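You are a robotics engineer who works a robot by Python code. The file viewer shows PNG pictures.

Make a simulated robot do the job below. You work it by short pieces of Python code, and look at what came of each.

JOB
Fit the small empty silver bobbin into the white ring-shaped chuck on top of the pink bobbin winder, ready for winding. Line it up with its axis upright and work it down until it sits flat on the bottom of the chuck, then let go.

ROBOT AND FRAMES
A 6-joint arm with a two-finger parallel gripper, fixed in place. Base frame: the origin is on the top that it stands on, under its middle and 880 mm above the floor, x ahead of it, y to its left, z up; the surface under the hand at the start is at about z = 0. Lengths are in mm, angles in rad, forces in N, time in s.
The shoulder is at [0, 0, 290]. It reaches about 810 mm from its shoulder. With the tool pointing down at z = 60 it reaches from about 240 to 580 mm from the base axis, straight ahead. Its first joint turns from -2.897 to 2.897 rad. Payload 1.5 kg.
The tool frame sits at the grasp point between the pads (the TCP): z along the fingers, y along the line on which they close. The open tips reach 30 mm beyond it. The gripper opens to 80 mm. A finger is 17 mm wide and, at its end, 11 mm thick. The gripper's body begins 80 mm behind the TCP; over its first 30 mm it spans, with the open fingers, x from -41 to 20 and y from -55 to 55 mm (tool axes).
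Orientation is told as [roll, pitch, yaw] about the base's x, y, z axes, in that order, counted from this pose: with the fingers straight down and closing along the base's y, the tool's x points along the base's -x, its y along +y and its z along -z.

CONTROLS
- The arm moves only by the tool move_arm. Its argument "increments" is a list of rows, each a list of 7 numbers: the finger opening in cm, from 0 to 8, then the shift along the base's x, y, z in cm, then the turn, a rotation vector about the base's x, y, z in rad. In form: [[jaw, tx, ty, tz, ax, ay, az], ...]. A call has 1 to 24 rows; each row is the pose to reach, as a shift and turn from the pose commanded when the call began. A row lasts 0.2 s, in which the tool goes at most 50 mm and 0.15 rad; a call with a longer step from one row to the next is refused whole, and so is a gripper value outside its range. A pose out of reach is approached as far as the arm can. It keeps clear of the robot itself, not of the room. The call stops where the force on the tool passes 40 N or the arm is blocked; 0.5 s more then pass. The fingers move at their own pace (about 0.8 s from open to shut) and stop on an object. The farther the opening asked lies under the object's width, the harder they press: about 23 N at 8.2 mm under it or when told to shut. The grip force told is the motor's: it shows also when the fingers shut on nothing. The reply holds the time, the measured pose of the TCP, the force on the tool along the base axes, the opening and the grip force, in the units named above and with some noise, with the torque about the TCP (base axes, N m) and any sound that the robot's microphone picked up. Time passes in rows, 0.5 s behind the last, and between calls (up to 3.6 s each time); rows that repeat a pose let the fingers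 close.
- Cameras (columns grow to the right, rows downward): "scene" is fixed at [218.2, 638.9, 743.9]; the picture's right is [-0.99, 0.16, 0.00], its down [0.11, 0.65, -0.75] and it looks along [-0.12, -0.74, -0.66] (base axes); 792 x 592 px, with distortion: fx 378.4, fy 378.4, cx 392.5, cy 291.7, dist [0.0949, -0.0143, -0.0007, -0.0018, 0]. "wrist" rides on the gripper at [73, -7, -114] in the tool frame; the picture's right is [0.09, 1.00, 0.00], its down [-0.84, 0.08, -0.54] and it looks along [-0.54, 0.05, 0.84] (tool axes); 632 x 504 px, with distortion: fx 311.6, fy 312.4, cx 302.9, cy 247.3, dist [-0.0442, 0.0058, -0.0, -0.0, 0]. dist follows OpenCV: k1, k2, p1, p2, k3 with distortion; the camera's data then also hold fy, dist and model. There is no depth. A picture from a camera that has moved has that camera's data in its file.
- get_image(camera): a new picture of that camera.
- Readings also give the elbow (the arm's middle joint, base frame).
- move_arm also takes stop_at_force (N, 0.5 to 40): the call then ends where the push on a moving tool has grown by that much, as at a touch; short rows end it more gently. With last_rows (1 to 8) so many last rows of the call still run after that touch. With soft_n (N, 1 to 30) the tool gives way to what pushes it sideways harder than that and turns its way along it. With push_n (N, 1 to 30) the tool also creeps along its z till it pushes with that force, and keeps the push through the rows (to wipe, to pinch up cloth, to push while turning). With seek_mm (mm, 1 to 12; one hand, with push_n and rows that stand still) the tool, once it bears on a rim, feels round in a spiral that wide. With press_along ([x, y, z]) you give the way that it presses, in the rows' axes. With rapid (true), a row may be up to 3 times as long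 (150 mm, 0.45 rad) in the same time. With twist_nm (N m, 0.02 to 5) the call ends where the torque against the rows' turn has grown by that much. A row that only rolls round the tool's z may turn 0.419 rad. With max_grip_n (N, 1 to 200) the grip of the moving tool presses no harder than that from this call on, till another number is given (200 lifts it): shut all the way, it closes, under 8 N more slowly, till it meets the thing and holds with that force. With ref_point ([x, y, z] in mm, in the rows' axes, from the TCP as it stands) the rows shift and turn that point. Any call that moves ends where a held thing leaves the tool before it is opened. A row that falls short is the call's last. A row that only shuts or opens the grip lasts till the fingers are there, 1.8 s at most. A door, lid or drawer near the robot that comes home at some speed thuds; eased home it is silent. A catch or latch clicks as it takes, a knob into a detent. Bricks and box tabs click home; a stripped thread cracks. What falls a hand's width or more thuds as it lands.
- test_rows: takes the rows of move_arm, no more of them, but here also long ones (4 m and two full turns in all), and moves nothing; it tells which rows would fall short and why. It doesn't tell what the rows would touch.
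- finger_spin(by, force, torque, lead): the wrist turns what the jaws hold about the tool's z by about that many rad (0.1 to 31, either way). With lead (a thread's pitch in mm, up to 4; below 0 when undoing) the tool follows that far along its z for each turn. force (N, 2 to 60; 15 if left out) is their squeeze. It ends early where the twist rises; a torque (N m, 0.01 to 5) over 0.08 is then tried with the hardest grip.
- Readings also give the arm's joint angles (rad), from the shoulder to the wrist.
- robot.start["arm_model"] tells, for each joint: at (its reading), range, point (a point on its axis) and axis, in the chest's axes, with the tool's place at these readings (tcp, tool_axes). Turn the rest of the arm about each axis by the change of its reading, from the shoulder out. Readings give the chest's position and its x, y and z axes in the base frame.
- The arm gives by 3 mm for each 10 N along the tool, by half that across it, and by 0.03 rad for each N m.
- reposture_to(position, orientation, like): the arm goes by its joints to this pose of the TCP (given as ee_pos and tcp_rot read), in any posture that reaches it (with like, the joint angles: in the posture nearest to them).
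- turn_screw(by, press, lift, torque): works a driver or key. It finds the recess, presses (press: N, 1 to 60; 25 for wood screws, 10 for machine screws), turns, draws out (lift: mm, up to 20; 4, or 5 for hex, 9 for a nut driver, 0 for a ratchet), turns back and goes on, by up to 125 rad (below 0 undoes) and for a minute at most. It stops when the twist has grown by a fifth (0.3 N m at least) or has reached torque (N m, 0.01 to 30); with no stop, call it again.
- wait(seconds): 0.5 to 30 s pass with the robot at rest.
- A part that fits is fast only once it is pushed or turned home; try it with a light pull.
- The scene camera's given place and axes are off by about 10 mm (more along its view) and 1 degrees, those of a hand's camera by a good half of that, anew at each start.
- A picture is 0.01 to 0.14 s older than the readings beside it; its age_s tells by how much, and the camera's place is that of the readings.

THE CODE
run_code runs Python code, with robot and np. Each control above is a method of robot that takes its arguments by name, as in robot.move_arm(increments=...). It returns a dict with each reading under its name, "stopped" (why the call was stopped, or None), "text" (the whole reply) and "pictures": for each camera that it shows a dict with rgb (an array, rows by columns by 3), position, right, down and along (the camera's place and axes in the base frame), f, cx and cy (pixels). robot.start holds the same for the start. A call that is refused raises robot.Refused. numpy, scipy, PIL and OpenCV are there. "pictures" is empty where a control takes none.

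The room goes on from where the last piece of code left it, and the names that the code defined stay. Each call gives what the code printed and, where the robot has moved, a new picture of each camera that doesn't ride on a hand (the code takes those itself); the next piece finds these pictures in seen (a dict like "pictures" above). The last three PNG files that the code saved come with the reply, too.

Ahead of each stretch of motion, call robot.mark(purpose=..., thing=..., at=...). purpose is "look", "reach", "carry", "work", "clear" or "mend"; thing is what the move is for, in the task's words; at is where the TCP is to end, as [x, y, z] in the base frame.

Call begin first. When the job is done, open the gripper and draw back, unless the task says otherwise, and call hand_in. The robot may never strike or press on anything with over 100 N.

Request:
begin()

```text
The code runs in /workdir/runs/start0.
t: 0.0
ee_pos: [40.6, 287.9, 330.3]
tcp_rot: [0.0, 0.0, 0.0]
wrist_force: [0.1, 0.6, 0.4]
wrist_torque: [-0.01, 0.01, 0.02]
gripper_width: 80.3
gripper_force: 0.0
joint angles: [-1.429, -0.063, 0.0, 1.871, -0.473, 1.592, 0.956]
elbow: [5.8, 14.5, 589.6]
chest position: [0.6, 0.8, 290.6]
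chest axes: [[1.0, 0.0, 0.0], [0.0, 1.0, 0.0], [0.0, 0.0, 1.0]]
at 0 s; pictures: scene
```

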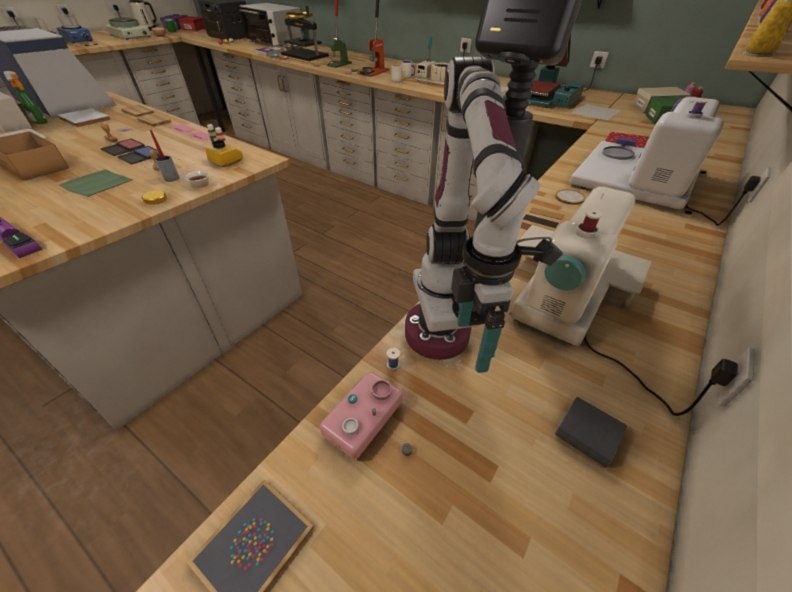

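```python
from PIL import Image
import cv2, json
print({k:v for k,v in robot.start.items() if k not in ('pictures',)})
s=robot.get_image(camera='scene'); w=robot.get_image(camera='wrist')
ps=s['pictures']['scene']; pw=w['pictures']['wrist']
for p in (ps,pw): print({k:v for k,v in p.items() if k!='rgb'})
Image.fromarray(pw['rgb']).save('w0.png')
Image.fromarray(ps['rgb']).crop((300,330,460,480)).resize((1120,1050),Image.BICUBIC).save('s0.png')
```

```text
{'stopped': None, 'text': 't: 0.0\nee_pos: [40.6, 287.9, 330.3]\ntcp_rot: [0.0, 0.0, 0.0]\nwrist_force: [0.1, 0.6, 0.4]\nwrist_torque: [-0.01, 0.01, 0.02]\ngripper_width: 80.3\ngripper_force: 0.0\njoint angles: [-1.429, -0.063, 0.0, 1.871, -0.473, 1.592, 0.956]\nelbow: [5.8, 14.5, 589.6]\nchest position: [0.6, 0.8, 290.6]\nchest axes: [[1.0, 0.0, 0.0], [0.0, 1.0, 0.0], [0.0, 0.0, 1.0]]', 't': 0.0, 'ee_pos': [40.6, 287.9, 330.3], 'tcp_rot': [0.0, 0.0, 0.0], 'wrist_force': [0.1, 0.6, 0.4], 'wrist_torque': [-0.01, 0.01, 0.02], 'gripper_width': 80.3, 'gripper_force': 0.0, 'joint angles': [-1.429, -0.063, 0.0, 1.871, -0.473, 1.592, 0.956], 'elbow': [5.8, 14.5, 589.6], 'chest position': [0.6, 0.8, 290.6], 'chest axes': [[1.0, 0.0, 0.0], [0.0, 1.0, 0.0], [0.0, 0.0, 1.0]], 'arm_model': {'at': [-1.42942, -0.06353, 0.0, 1.87099, -0.47211, 1.59174, 0.95714], 'range': [[-2.86234, 2.86234], [-1.46608, 2.05949], [0.0, 0.0], [0.03491, 2.56563], [-2.86234, 2.86234], [-2.86234, 2.86234], [-3.00197, 3.00197]], 'point': [[0.0, 0.0, -100.0], [0.0, 0.0, 0.0], [-0.8, -5.7, 89.9], [1.5, 10.8, 301.3], [14.8, 104.0, 309.5], [40.9, 287.2, 264.9], [40.9, 287.2, 194.9]], 'axis': [[0.0, 0.0, -1.0], [-0.99, 0.141, 0.0], [0.0, 0.0, 0.0], [-0.99, 0.141, 0.0], [0.137, 0.9624, -0.2344], [-0.708, 0.4987, -0.5001], [0.0, 0.0, -1.0]], 'slides': [False, False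, False, False, False, False, False], 'tcp': [40.9, 287.2, 39.9], 'tool_axes': [[-1.0, 0.0, 0.0], [0.0, 1.0, 0.0], [0.0, 0.0, -1.0]]}}
{'position': array([218.2, 638.9, 743.9]), 'right': array([-0.9864,  0.1642,  0.    ]), 'down': array([ 0.1084,  0.6514, -0.7509]), 'along': array([-0.1233, -0.7407, -0.6604]), 'f': 378.4, 'cx': 392.5, 'cy': 291.7, 'fy': 378.4, 'dist': array([ 0.0949, -0.0143, -0.0007, -0.0018,  0.    ]), 'model': 'radial', 'age_s': 0.038}
{'position': array([-31. , 280.7, 442.9]), 'right': array([-9.270e-02,  9.956e-01,  6.000e-04]), 'down': array([0.8366, 0.0775, 0.5423]), 'along': array([ 0.54  ,  0.0509, -0.8402]), 'f': 311.6, 'cx': 302.9, 'cy': 247.3, 'fy': 312.4, 'dist': array([-0.0442,  0.0058, -0.    , -0.    ,  0.    ]), 'model': 'radial', 'age_s': 0.04}
at 0 s; pictures: w0.png, s0.png
```

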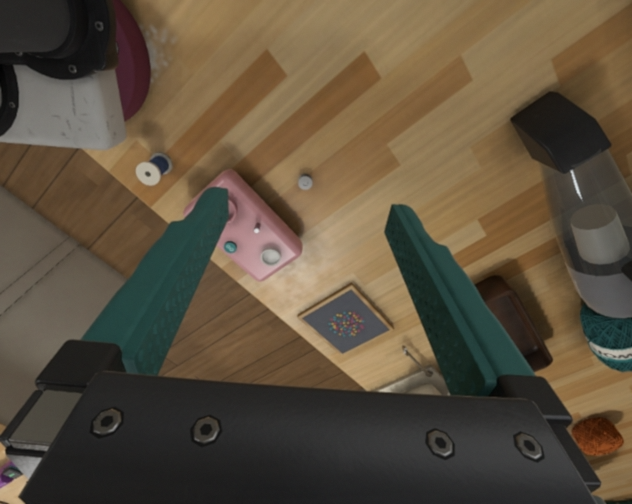

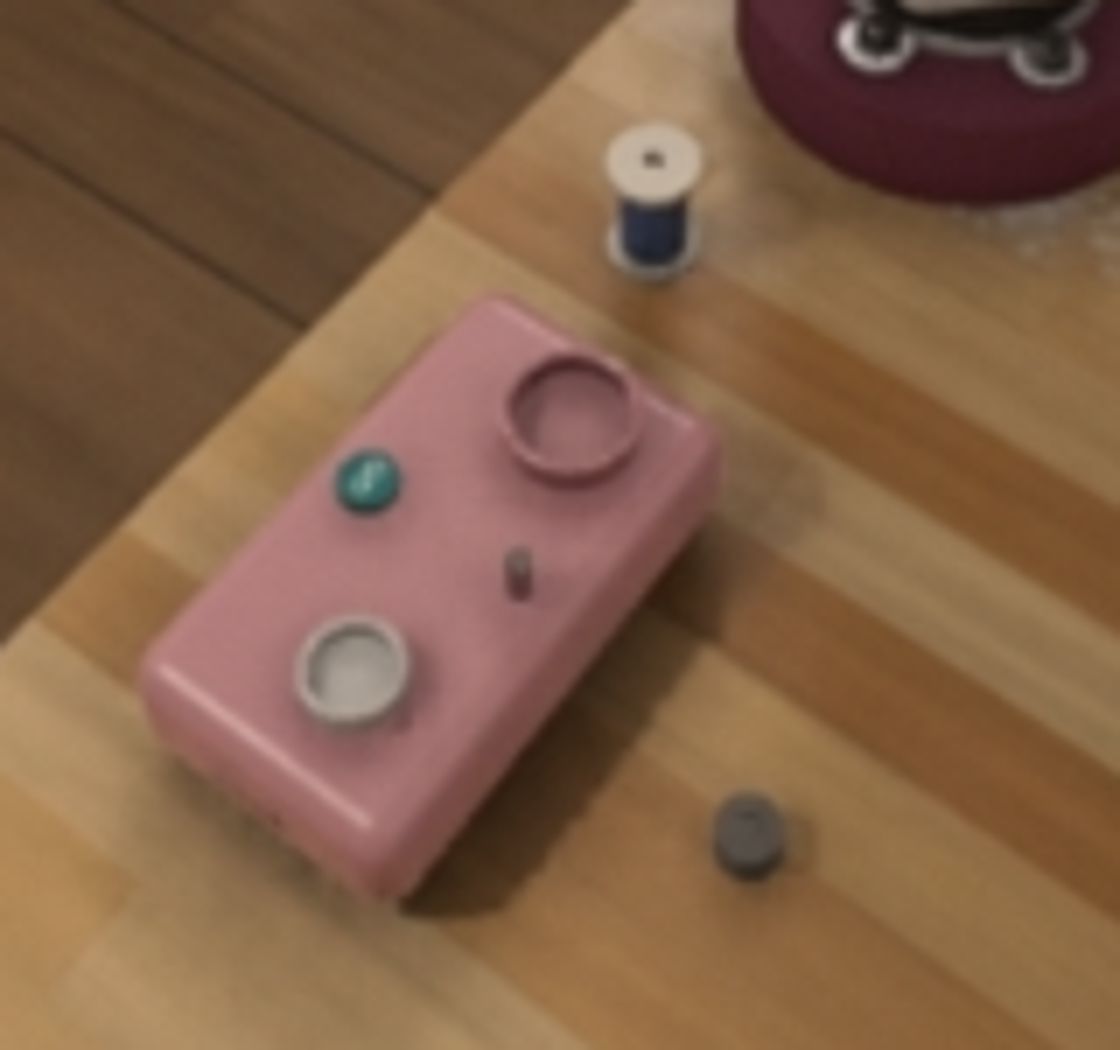

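```python
def K(p): return np.array([[p['f'],0,p['cx']],[0,p['fy'],p['cy']],[0,0,1.]])
def Rm(p):
    R=np.array([p['right'],p['down'],p['along']],float).T
    u,_,vt=np.linalg.svd(R); return u@vt
def ray(p,uv):
    n=cv2.undistortPoints(np.array([[uv]],float),K(p),np.array(p['dist'],float))[0,0]
    d=Rm(p)@np.array([n[0],n[1],1.]); return np.array(p['position'],float),d/np.linalg.norm(d)
def onz(p,uv,z):
    o,d=ray(p,uv); return o+d*(z-o[2])/d[2]
def proj(p,X):
    X=np.atleast_2d(np.array(X,float)); Xc=(X-p['position'])@Rm(p)
    return cv2.projectPoints(Xc,np.zeros(3),np.zeros(3),K(p),np.array(p['dist'],float))[0][:,0]
def tri(obs):
    A=np.zeros((3,3));b=np.zeros(3)
    rs=[ray(p,uv) for p,uv in obs]
    for o,d in rs:
        M=np.eye(3)-np.outer(d,d);A+=M;b+=M@o
    X=np.linalg.solve(A,b)
    return X,[np.linalg.norm(np.cross(X-o,d)) for o,d in rs]
def crop(p,box,k,name):
    im=p['rgb'] if isinstance(p,dict) else p
    Image.fromarray(np.clip(im,0,255).astype(np.uint8)).crop(box).resize(((box[2]-box[0])*k,(box[3]-box[1])*k),Image.BICUBIC).save(name)
def avg(cam,n=6):
    L=[robot.get_image(camera=cam)['pictures'][cam] for i in range(n)]
    p=dict(L[-1]); p['rgb']=np.mean([l['rgb'].astype(float) for l in L],0)
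    for k in ('position','right','down','along'): p[k]=np.mean([l[k] for l in L],0)
    return p
ps0=avg('scene'); pw0=avg('wrist')
crop(pw0,(180,150,340,300),7,'w0.png')
f=lambda x,y:(300+x/7-.5,330+y/7-.5)
print('bobbin',tri([(ps0,f(749,826)),(pw0,(305.5,182.5))]))
print('chuck',tri([(ps0,f(353,669)),(pw0,(270.5,256))]))
print('button',tri([(ps0,f(367,479)),(pw0,(230,246.5))]))
print('spool',tri([(ps0,f(654,159)),(pw0,(148,174))]))
print(onz(ps0,f(749,826),10),onz(pw0,(305.5,182.5),10))
```

```text
bobbin (array([129.912366  , 296.15272383,  32.91515287]), [np.float64(4.6803389579431025), np.float64(4.680338957943098)])
chuck (array([232.87229513, 254.10039649,  68.90370411]), [np.float64(4.947128857485395), np.float64(4.947128857485478)])
button (array([224.59599629, 194.16513822,  64.98521667]), [np.float64(5.35596103294621), np.float64(5.355961032946176)])
spool (array([123.0992337 ,  93.1981257 ,  66.97961456]), [np.float64(5.699542568679068), np.float64(5.699542568679084)])
[130.33633158 281.31927445  10.        ] [134.96414137 300.25744461  10.        ]
at 0 s; pictures: w0.png
```

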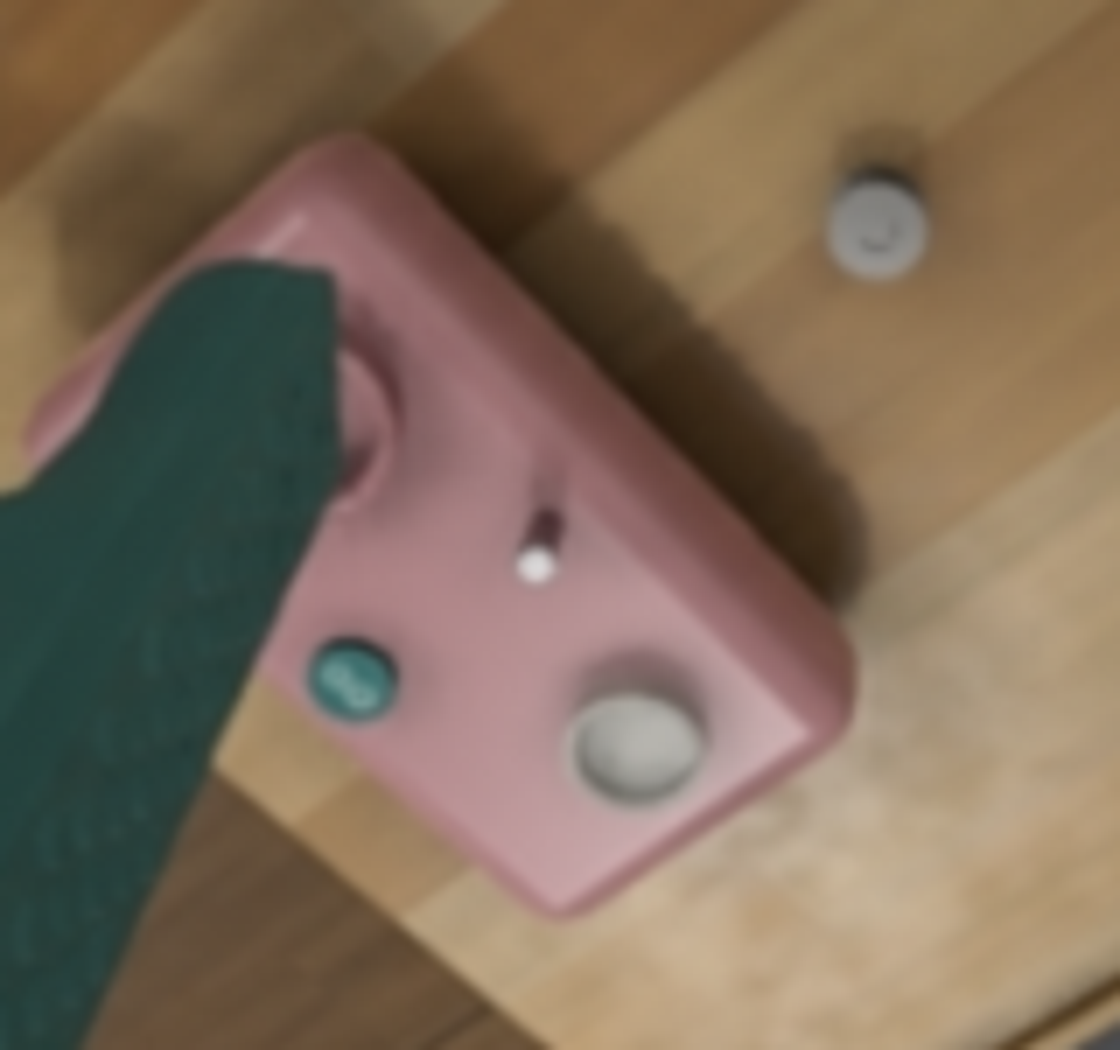

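```python
cmd=np.array([40.9,287.2,329.9]); jaw=80.
def rd(r): 
    print({k:r[k] for k in ('t','ee_pos','tcp_rot','wrist_force','wrist_torque','gripper_width','gripper_force','stopped')})
def go(target,j=None,n=None,rot=(0,0,0),**kw):
    global cmd,jaw
    target=np.array(target,float); d=target-cmd
    if j is None: j=jaw
    if n is None: n=max(2,int(np.ceil(np.linalg.norm(d)/25)))
    rows=[]
    for i in range(1,n+1):
        s=i/n; s=s*s*(3-2*s)
        rows.append([j/10,*(d*s/10),*(np.array(rot)*s)])
    r=robot.move_arm(increments=[[float(x) for x in row] for row in rows],**kw)
    jaw=j
    cmd=target if r['stopped'] is None else np.array(r['ee_pos'],float)
    rd(r); return r
print(robot.test_rows(increments=[[4,9.1,1.1,-29.5,0,0,0],[4,19.4,-3.2,-24.5,0,0,0]])['text'])
g=robot.get_image(camera='wrist'); print(g.keys(), g['text'])
robot.mark(purpose='reach',thing='silver bobbin',at=[132,298,37])
r=go([105,295,165],j=50)
pw1=avg('wrist',8); ps1=avg('scene'); r1=r
print(pw1['position'],pw0['position'])
crop(pw1,(0,0,632,504),2,'w1.png')
```

```text
would fall short: row 1, 2 (row 1: the arm would meet the robot's body; short by 291.0 mm and 0.0 rad; another posture of the arm reaches the last pose)
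dict_keys(['stopped', 'text', 'taken', 'pictures']) taken
{'t': 0.9, 'ee_pos': [51.9, 290.5, 301.7], 'tcp_rot': [-0.002, 0.001, 0.0], 'wrist_force': [-0.8, 0.0, 1.2], 'wrist_torque': [-0.01, 0.01, 0.0], 'gripper_width': 49.9, 'gripper_force': 0.0, 'stopped': None}
[-20.7 283.  414. ] [-31.  280.7 442.9]
at 1 s; pictures: scene, w1.png
```

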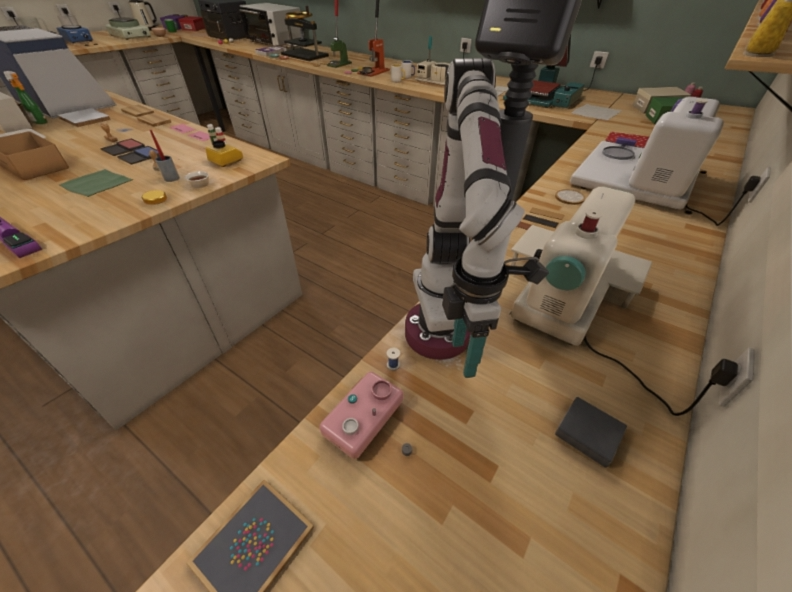

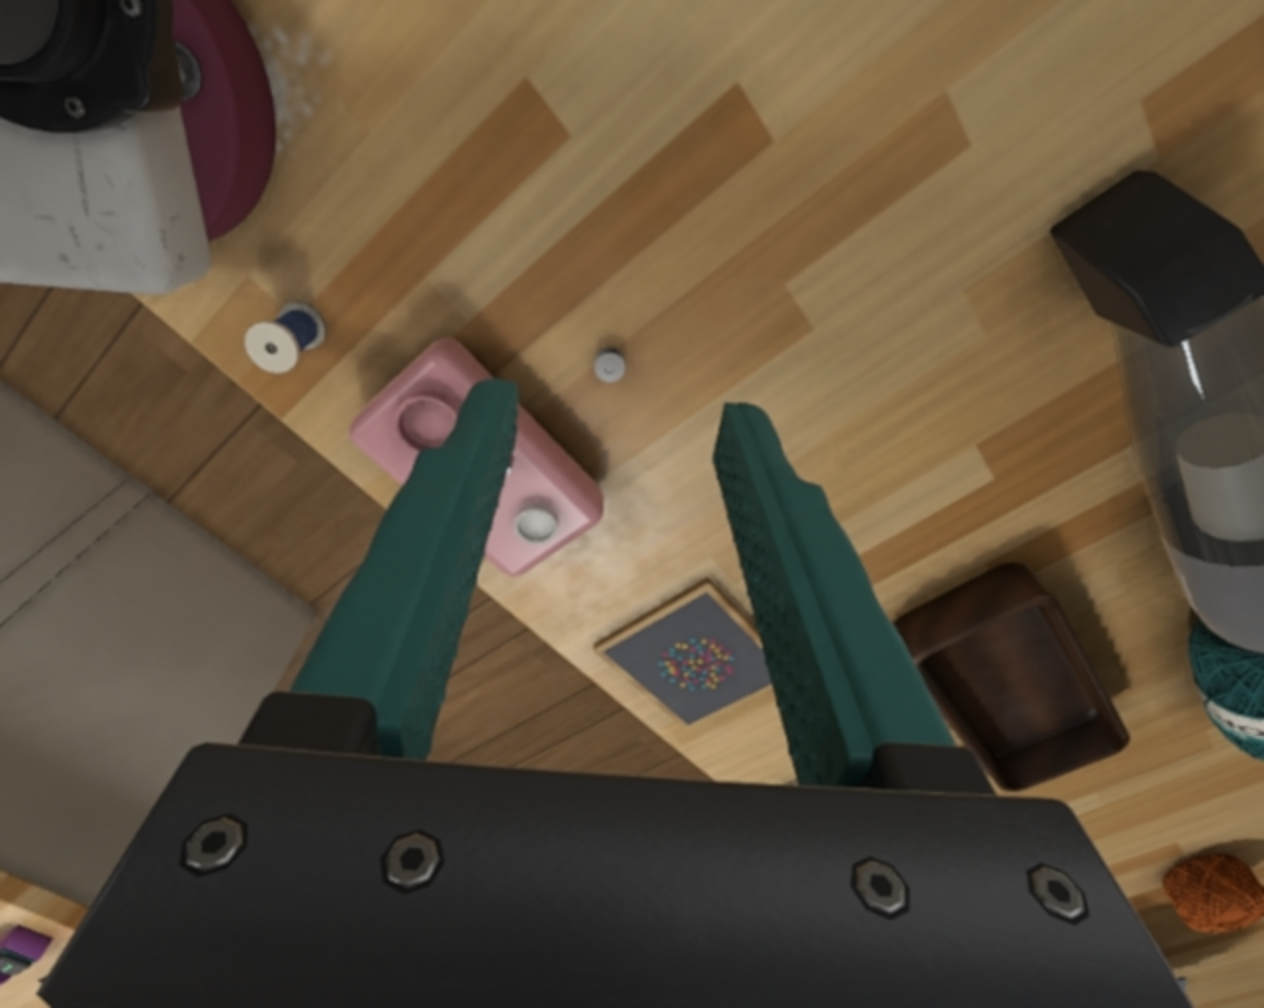

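```python
print(r['text'])
cmd=np.array(r['ee_pos'],float)
def test(ts,yaw=0,j=5):
    rows=[[j,*[float(x) for x in (np.array(t)-cmd)/10],0,0,float(yaw)] for t in ts]
    return robot.test_rows(increments=rows)['text']
for yaw in (0,0.3,0.6,1.0,1.3,1.57,-0.3,-0.6,-1.0,-1.57,-2,2):
    print(yaw,test([[105,295,165],[132,298,37],[235,255,85]],yaw))
```

```text
t: 0.9
ee_pos: [51.9, 290.5, 301.7]
tcp_rot: [-0.002, 0.001, 0.0]
wrist_force: [-0.8, 0.0, 1.2]
wrist_torque: [-0.01, 0.01, 0.0]
gripper_width: 49.9
gripper_force: 0.0
joint angles: [-1.395, -0.033, 0.0, 1.943, -0.421, 1.463, 0.972]
elbow: [4.4, 19.0, 588.7]
out of reach, approached as far as the arm can: row 3 (row 3: the arm would meet the robot's body; short by 26.0 mm and 0.0 rad)
joints allow a turn about the tool's z of: [1.92, 0.0]
chest position: [0.6, 0.8, 290.6]
chest axes: [[1.0, 0.0, 0.0], [0.0, 1.0, 0.0], [0.0, 0.0, 1.0]]
0 every row is in reach
0.3 every row is in reach
0.6 every row is in reach
1.0 every row is in reach
1.3 would fall short: row 1 (row 1: the arm would meet the robot's body; short by 146.0 mm and 1.292 rad; another posture of the arm reaches the last pose)
1.57 would fall short: row 1 (row 1: the arm would meet the robot's body; short by 146.0 mm and 1.571 rad; another posture of the arm reaches the last pose)
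-0.3 every row is in reach
-0.6 every row is in reach
-1.0 every row is in reach
-1.57 would fall short: row 1 (row 1: the arm would meet the robot's body; short by 146.0 mm and 1.571 rad; another posture of the arm reaches the last pose)
-2 would fall short: row 1 (row 1: the arm would meet the robot's body; short by 146.0 mm and 1.99 rad; another posture of the arm reaches the last pose)
2 would fall short: row 1 (row 1: the arm would meet the robot's body; short by 146.0 mm and 1.99 rad; another posture of the arm reaches the last pose)
at 1 s; pictures: scene
```

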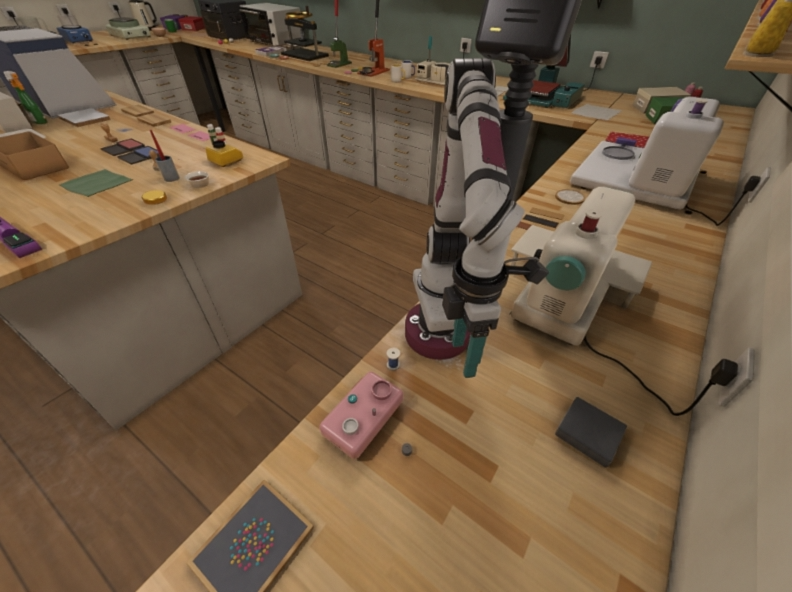

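```python
def mkrows(target,j,n=None,rot=(0,0,0)):
    d=np.array(target,float)-cmd
    if n is None: n=max(2,int(np.ceil(np.linalg.norm(d)/25)))
    rows=[]
    for i in range(1,n+1):
        s=i/n; s=s*s*(3-2*s)
        rows.append([float(x) for x in [j/10,*(d*s/10),*(np.array(rot)*s)]])
    return rows
def run(rows,**kw):
    global cmd,jaw
    t=robot.test_rows(increments=rows)['text']
    if 'every row' not in t: raise RuntimeError(t)
    r=robot.move_arm(increments=rows,**kw)
    jaw=rows[-1][0]*10
    if r['stopped'] is None and 'out of reach' not in r['text'] and 'push_n' not in kw: cmd=cmd+np.array(rows[-1][1:4])*10
    else: cmd=np.array(r['ee_pos'],float)
    print(r['text']); return r
def go(target,j=None,n=None,rot=(0,0,0),**kw):
    return run(mkrows(target,jaw if j is None else j,n,rot),**kw)
print(robot.test_rows(increments=mkrows([105,295,165],50))['text'])
print(robot.test_rows(increments=mkrows([105,295,165],50,n=24))['text'])
print(robot.test_rows(increments=mkrows([132,298,37],50,n=24))['text'])
```

```text
every row is in reach
every row is in reach
would fall short: row 2, 3, 4, 5, 6, 7, 8, 9, 10, 11, 12, 13, 14, 15, 16, 17, 18, 19, 20, 21, 22, 23, 24 (row 2: the arm would meet the robot's body; short by 4.0 mm and 0.0 rad; another posture of the arm reaches the last pose)
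at 1 s; pictures: scene
```

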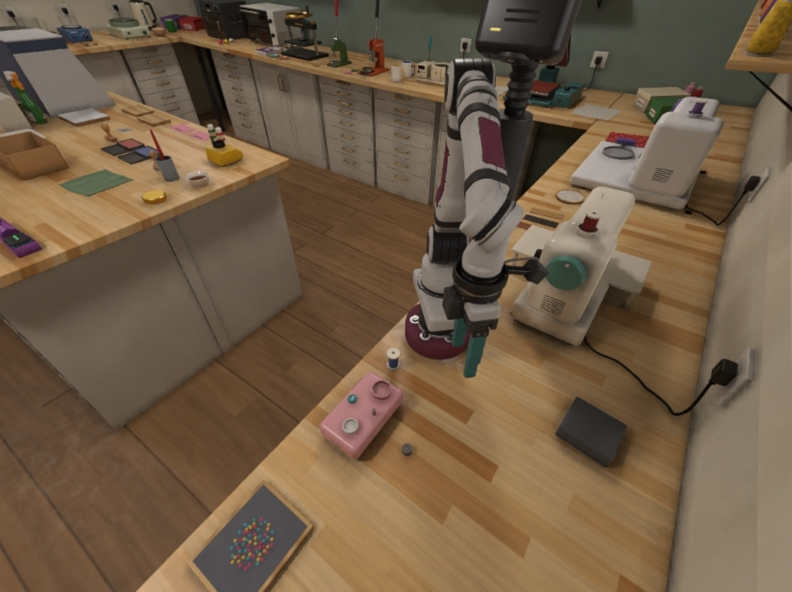

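```python
robot.mark(purpose='reach',thing='silver bobbin',at=[132,298,37])
r2=go([122,298,165],j=50)
pw2=avg('wrist',8); ps2=avg('scene')
print(pw2['position'],pw2['along'])
crop(pw2,(0,0,632,504),2,'w2.png')
```

```text
t: 2.8
ee_pos: [122.3, 296.4, 165.0]
tcp_rot: [0.0, 0.001, 0.0]
wrist_force: [-0.4, 0.6, 0.3]
wrist_torque: [-0.03, 0.0, 0.0]
gripper_width: 49.9
gripper_force: 0.0
joint angles: [-1.178, 0.262, 0.0, 2.121, -0.232, 0.887, 0.944]
elbow: [40.5, 99.6, 571.1]
joints allow a turn about the tool's z of: [1.92, -3.84]
chest position: [0.6, 0.8, 290.6]
chest axes: [[1.0, 0.0, 0.0], [0.0, 1.0, 0.0], [0.0, 0.0, 1.0]]
[ 50.4 290.5 277.7] [ 0.5387  0.0472 -0.8412]
at 3 s; pictures: scene, w2.png
```

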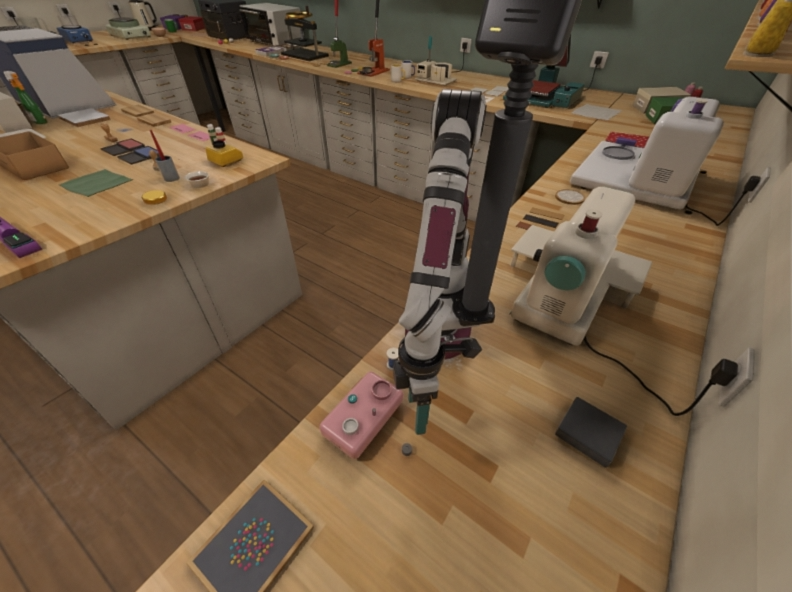

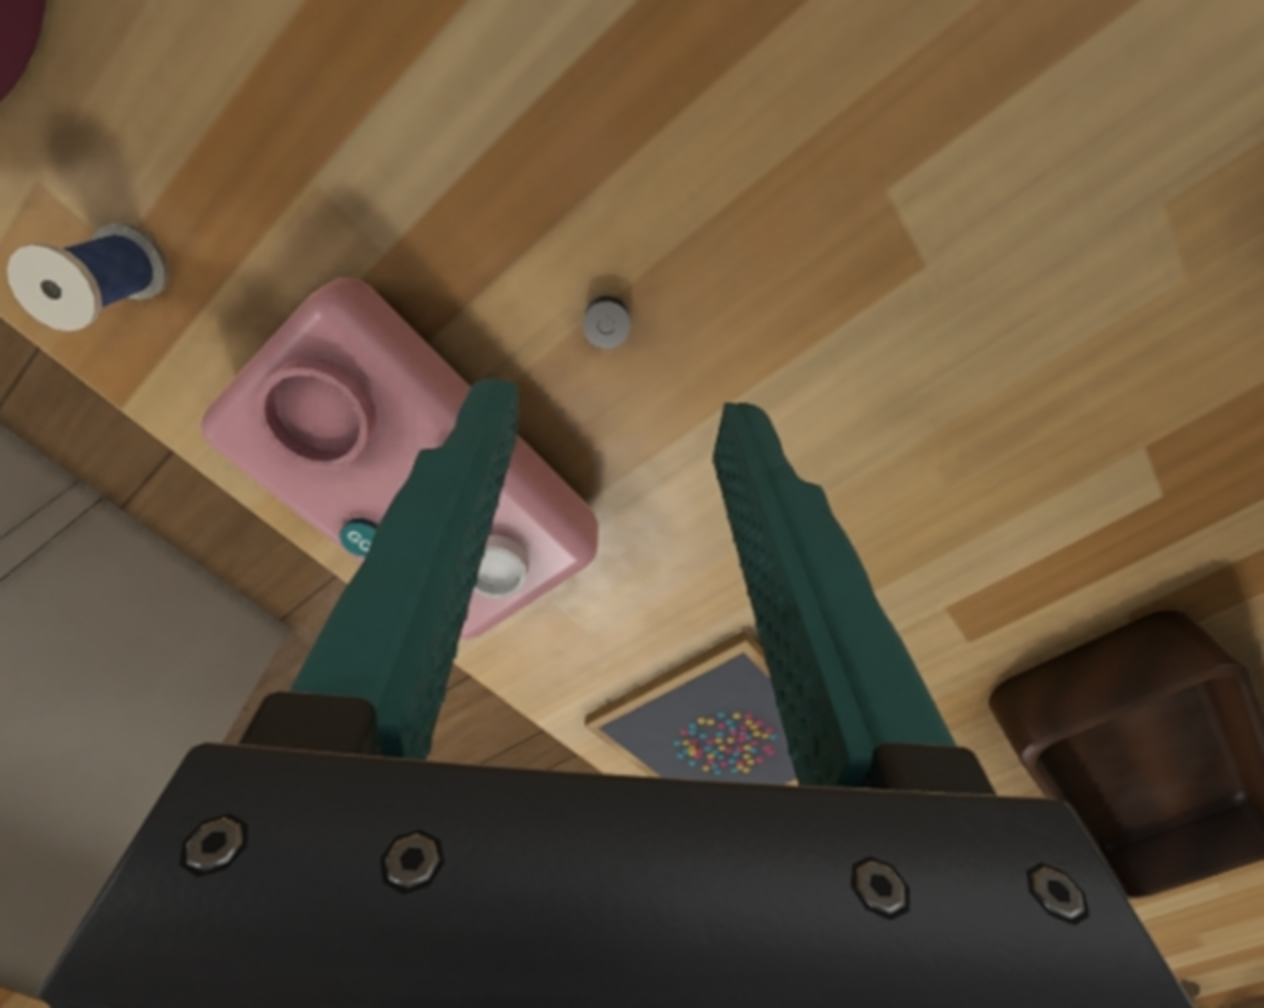

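```python
print(onz(pw0,(180+877/7-.5,150+231/7-.5),11),onz(pw1,(610/2-.5,367/2-.5),11),onz(pw2,(607/2-.5,325/2-.5),11))
def overlay(p,pts,box,k,name,lines=()):
    im=np.array(Image.fromarray(np.clip(p['rgb'],0,255).astype(np.uint8)).crop(box).resize(((box[2]-box[0])*k,(box[3]-box[1])*k),Image.BICUBIC))
    T=lambda u:(int(round((u[0]+.5-box[0])*k)),int(round((u[1]+.5-box[1])*k)))
    for u in pts: cv2.circle(im,T(u),2,(255,0,0),-1)
    for L in lines:
        for a,b in zip(L[:-1],L[1:]): cv2.line(im,T(a),T(b),(255,255,0),1)
    Image.fromarray(im).save(name)
tcp=pw2['position']+np.array([72.5,7,-113.5])
print(tcp)
pts=[tcp+np.array([x,y,z]) for x in(-8.5,8.5) for y in (-25,25,-36,36) for z in (-30,0,30,60)]
overlay(pw2,proj(pw2,pts),(190,130,430,390),5,'o2.png')
for i in range(5):
    p=robot.get_image(camera='wrist')['pictures']['wrist']; print(p['position'],p['along'],p['right'])
overlay(ps2,proj(ps2,pts),(370,370,460,470),10,'os2.png')
```

```text
[134.67715344 299.17572853  11.        ] [133.57238312 298.82674403  11.        ] [133.76119138 297.5592823   11.        ]
[122.9 297.5 164.2]
[ 50.4 290.5 277.7] [ 0.5387  0.0472 -0.8412] [-0.0909  0.9959 -0.0024]
[ 50.4 290.5 277.7] [ 0.5387  0.0472 -0.8412] [-0.0909  0.9959 -0.0024]
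[ 50.4 290.5 277.7] [ 0.5387  0.0472 -0.8412] [-0.0909  0.9959 -0.0024]
[ 50.4 290.5 277.7] [ 0.5387  0.0472 -0.8412] [-0.0909  0.9959 -0.0024]
[ 50.4 290.5 277.7] [ 0.5387  0.0472 -0.8412] [-0.0909  0.9959 -0.0024]
at 3 s; pictures: o2.png, os2.png
```

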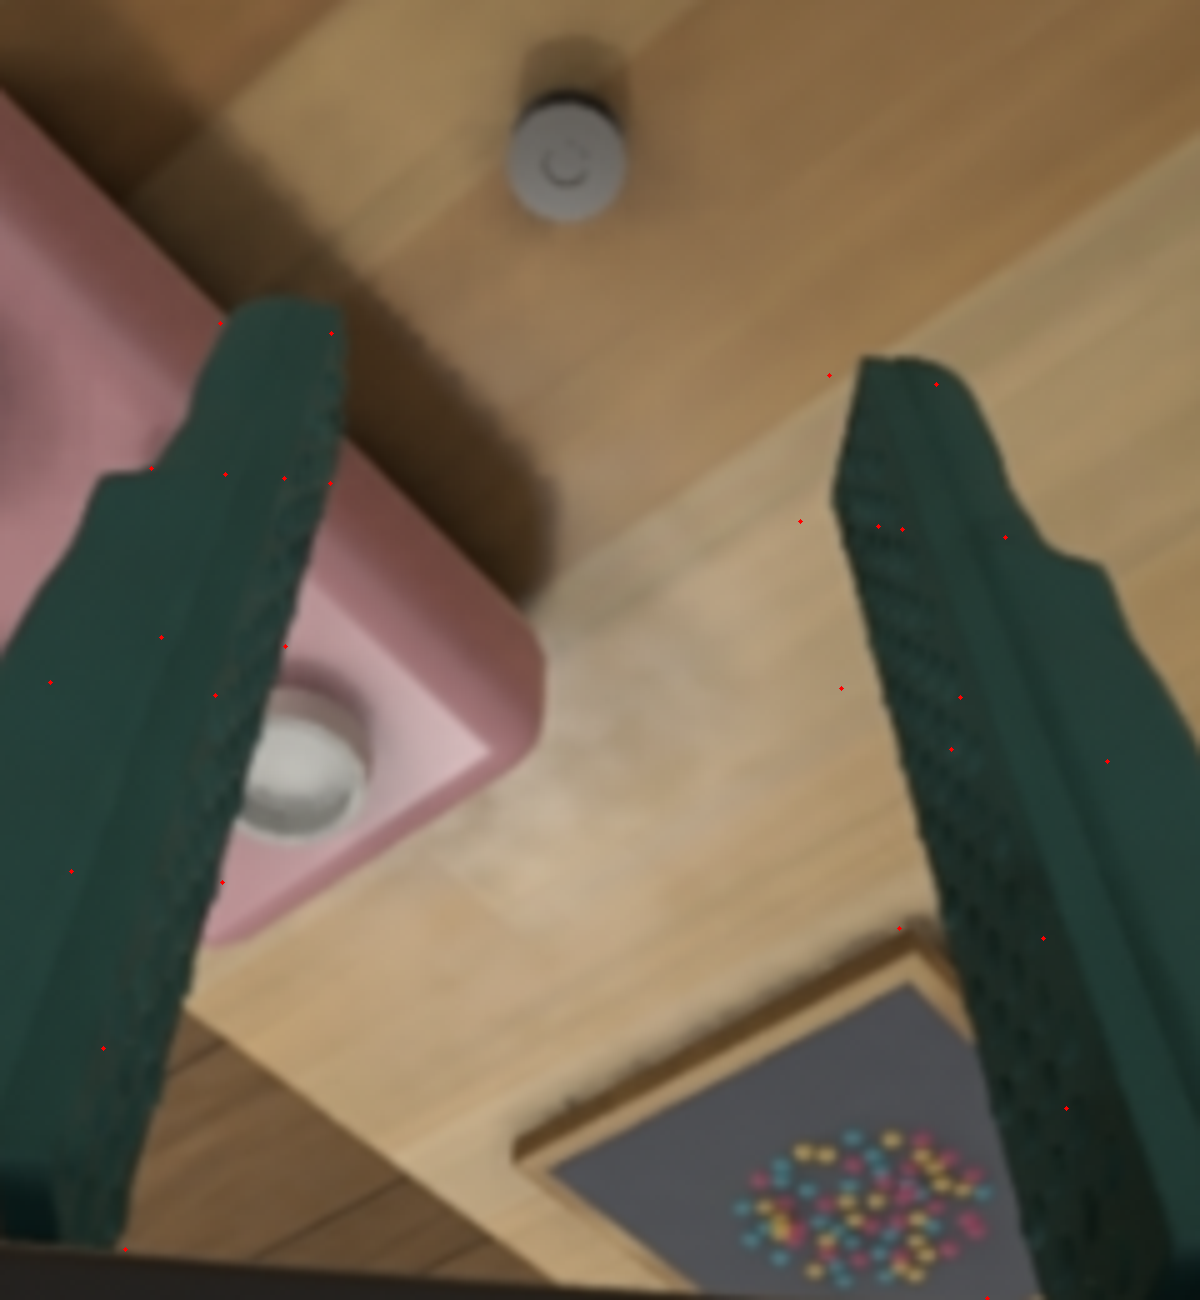

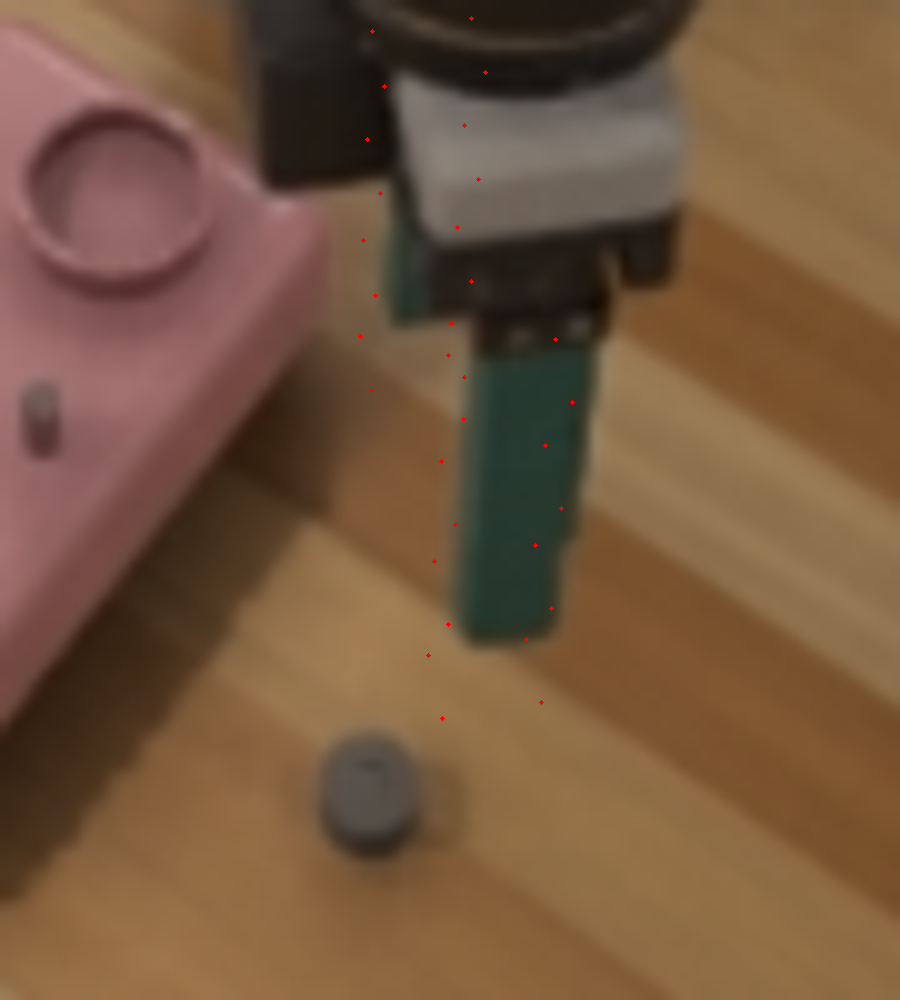

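```python
robot.mark(purpose='reach',thing='silver bobbin',at=[136,296,37])
r3=go([136,296,68],j=36,n=6)
pw3=avg('wrist',10); ps3=avg('scene')
print(pw3['position'],pw3['along'])
crop(pw3,(0,0,632,504),2,'w3.png')
crop(pw3,(240,120,380,260),8,'w3c.png')
```

```text
t: 4.5
ee_pos: [137.7, 294.6, 67.3]
tcp_rot: [-0.002, 0.001, 0.0]
wrist_force: [-1.2, 0.4, -0.6]
wrist_torque: [0.0, 0.0, 0.0]
gripper_width: 36.4
gripper_force: 0.1
joint angles: [-1.138, 0.532, 0.0, 2.168, -0.127, 0.513, 1.005]
elbow: [72.2, 160.5, 531.4]
joints allow a turn about the tool's z of: [1.92, -4.014]
chest position: [0.6, 0.8, 290.6]
chest axes: [[1.0, 0.0, 0.0], [0.0, 1.0, 0.0], [0.0, 0.0, 1.0]]
[ 63.7 287.5 182.1] [ 0.5388  0.0482 -0.8411]
at 5 s; pictures: scene, w3.png, w3c.png
```

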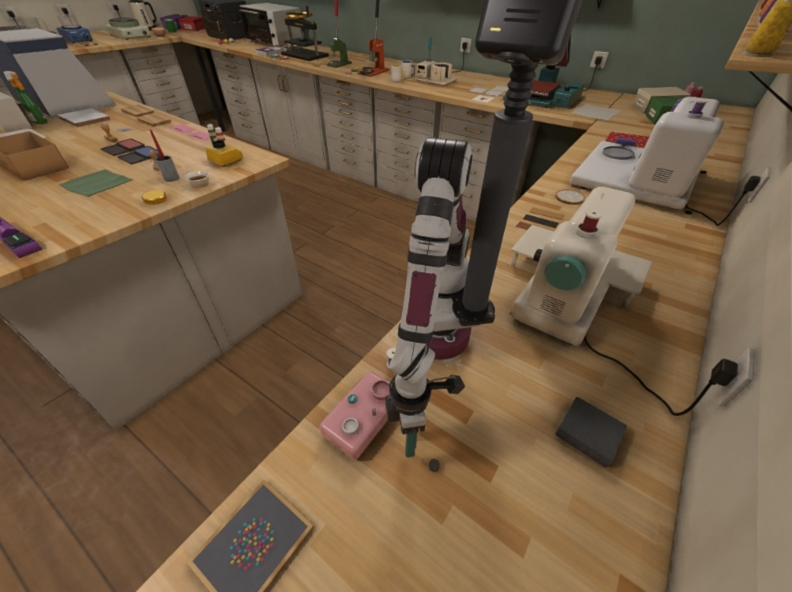

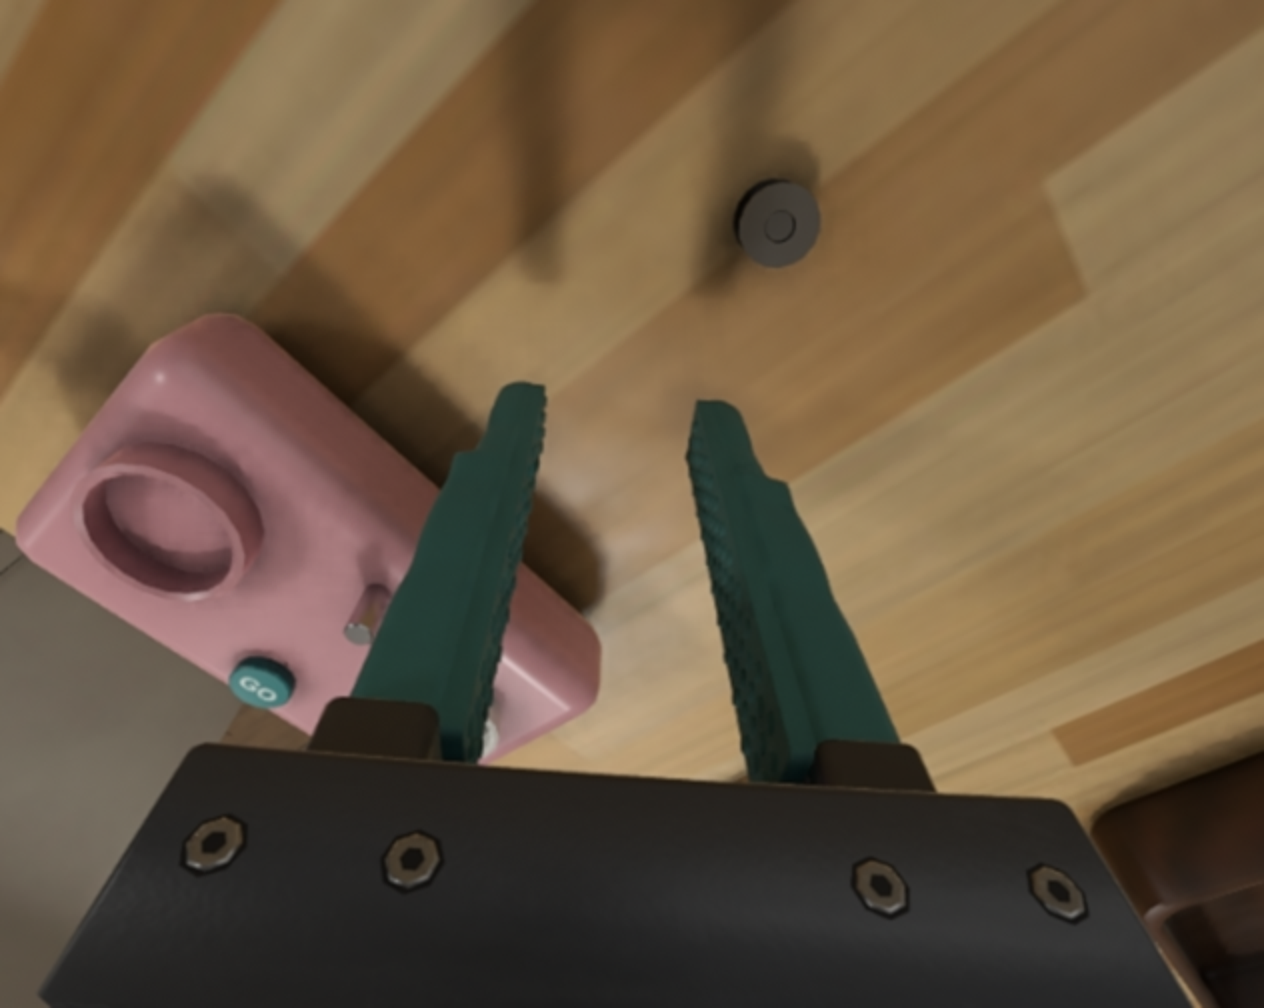

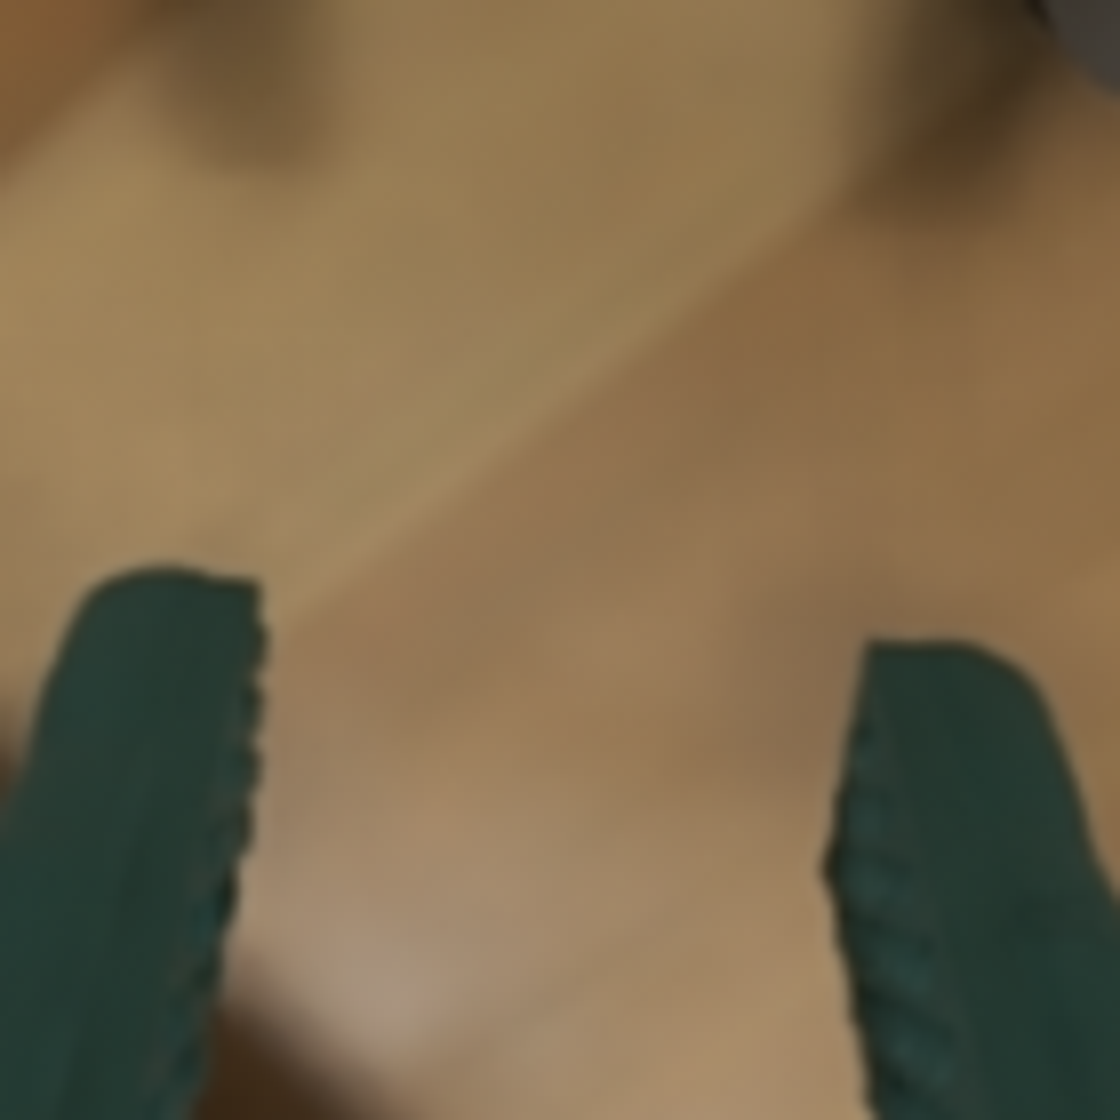

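```python
print(onz(pw3,(779/2-.5,225/2-.5),11))
crop(pw3,(349,72,429,152),12,'w3c.png')
a=np.hstack([ps2['rgb'][340:500,300:480],ps3['rgb'][340:500,300:480]])
crop(a,(0,0,360,160),4,'sd.png')
d=np.abs(ps3['rgb']-ps2['rgb']).max(2)
Image.fromarray(np.clip(d*5,0,255).astype(np.uint8)).save('diff.png')
```

```text
[ 86.92586111 333.9648958   11.        ]
at 5 s; pictures: w3c.png, sd.png, diff.png
```

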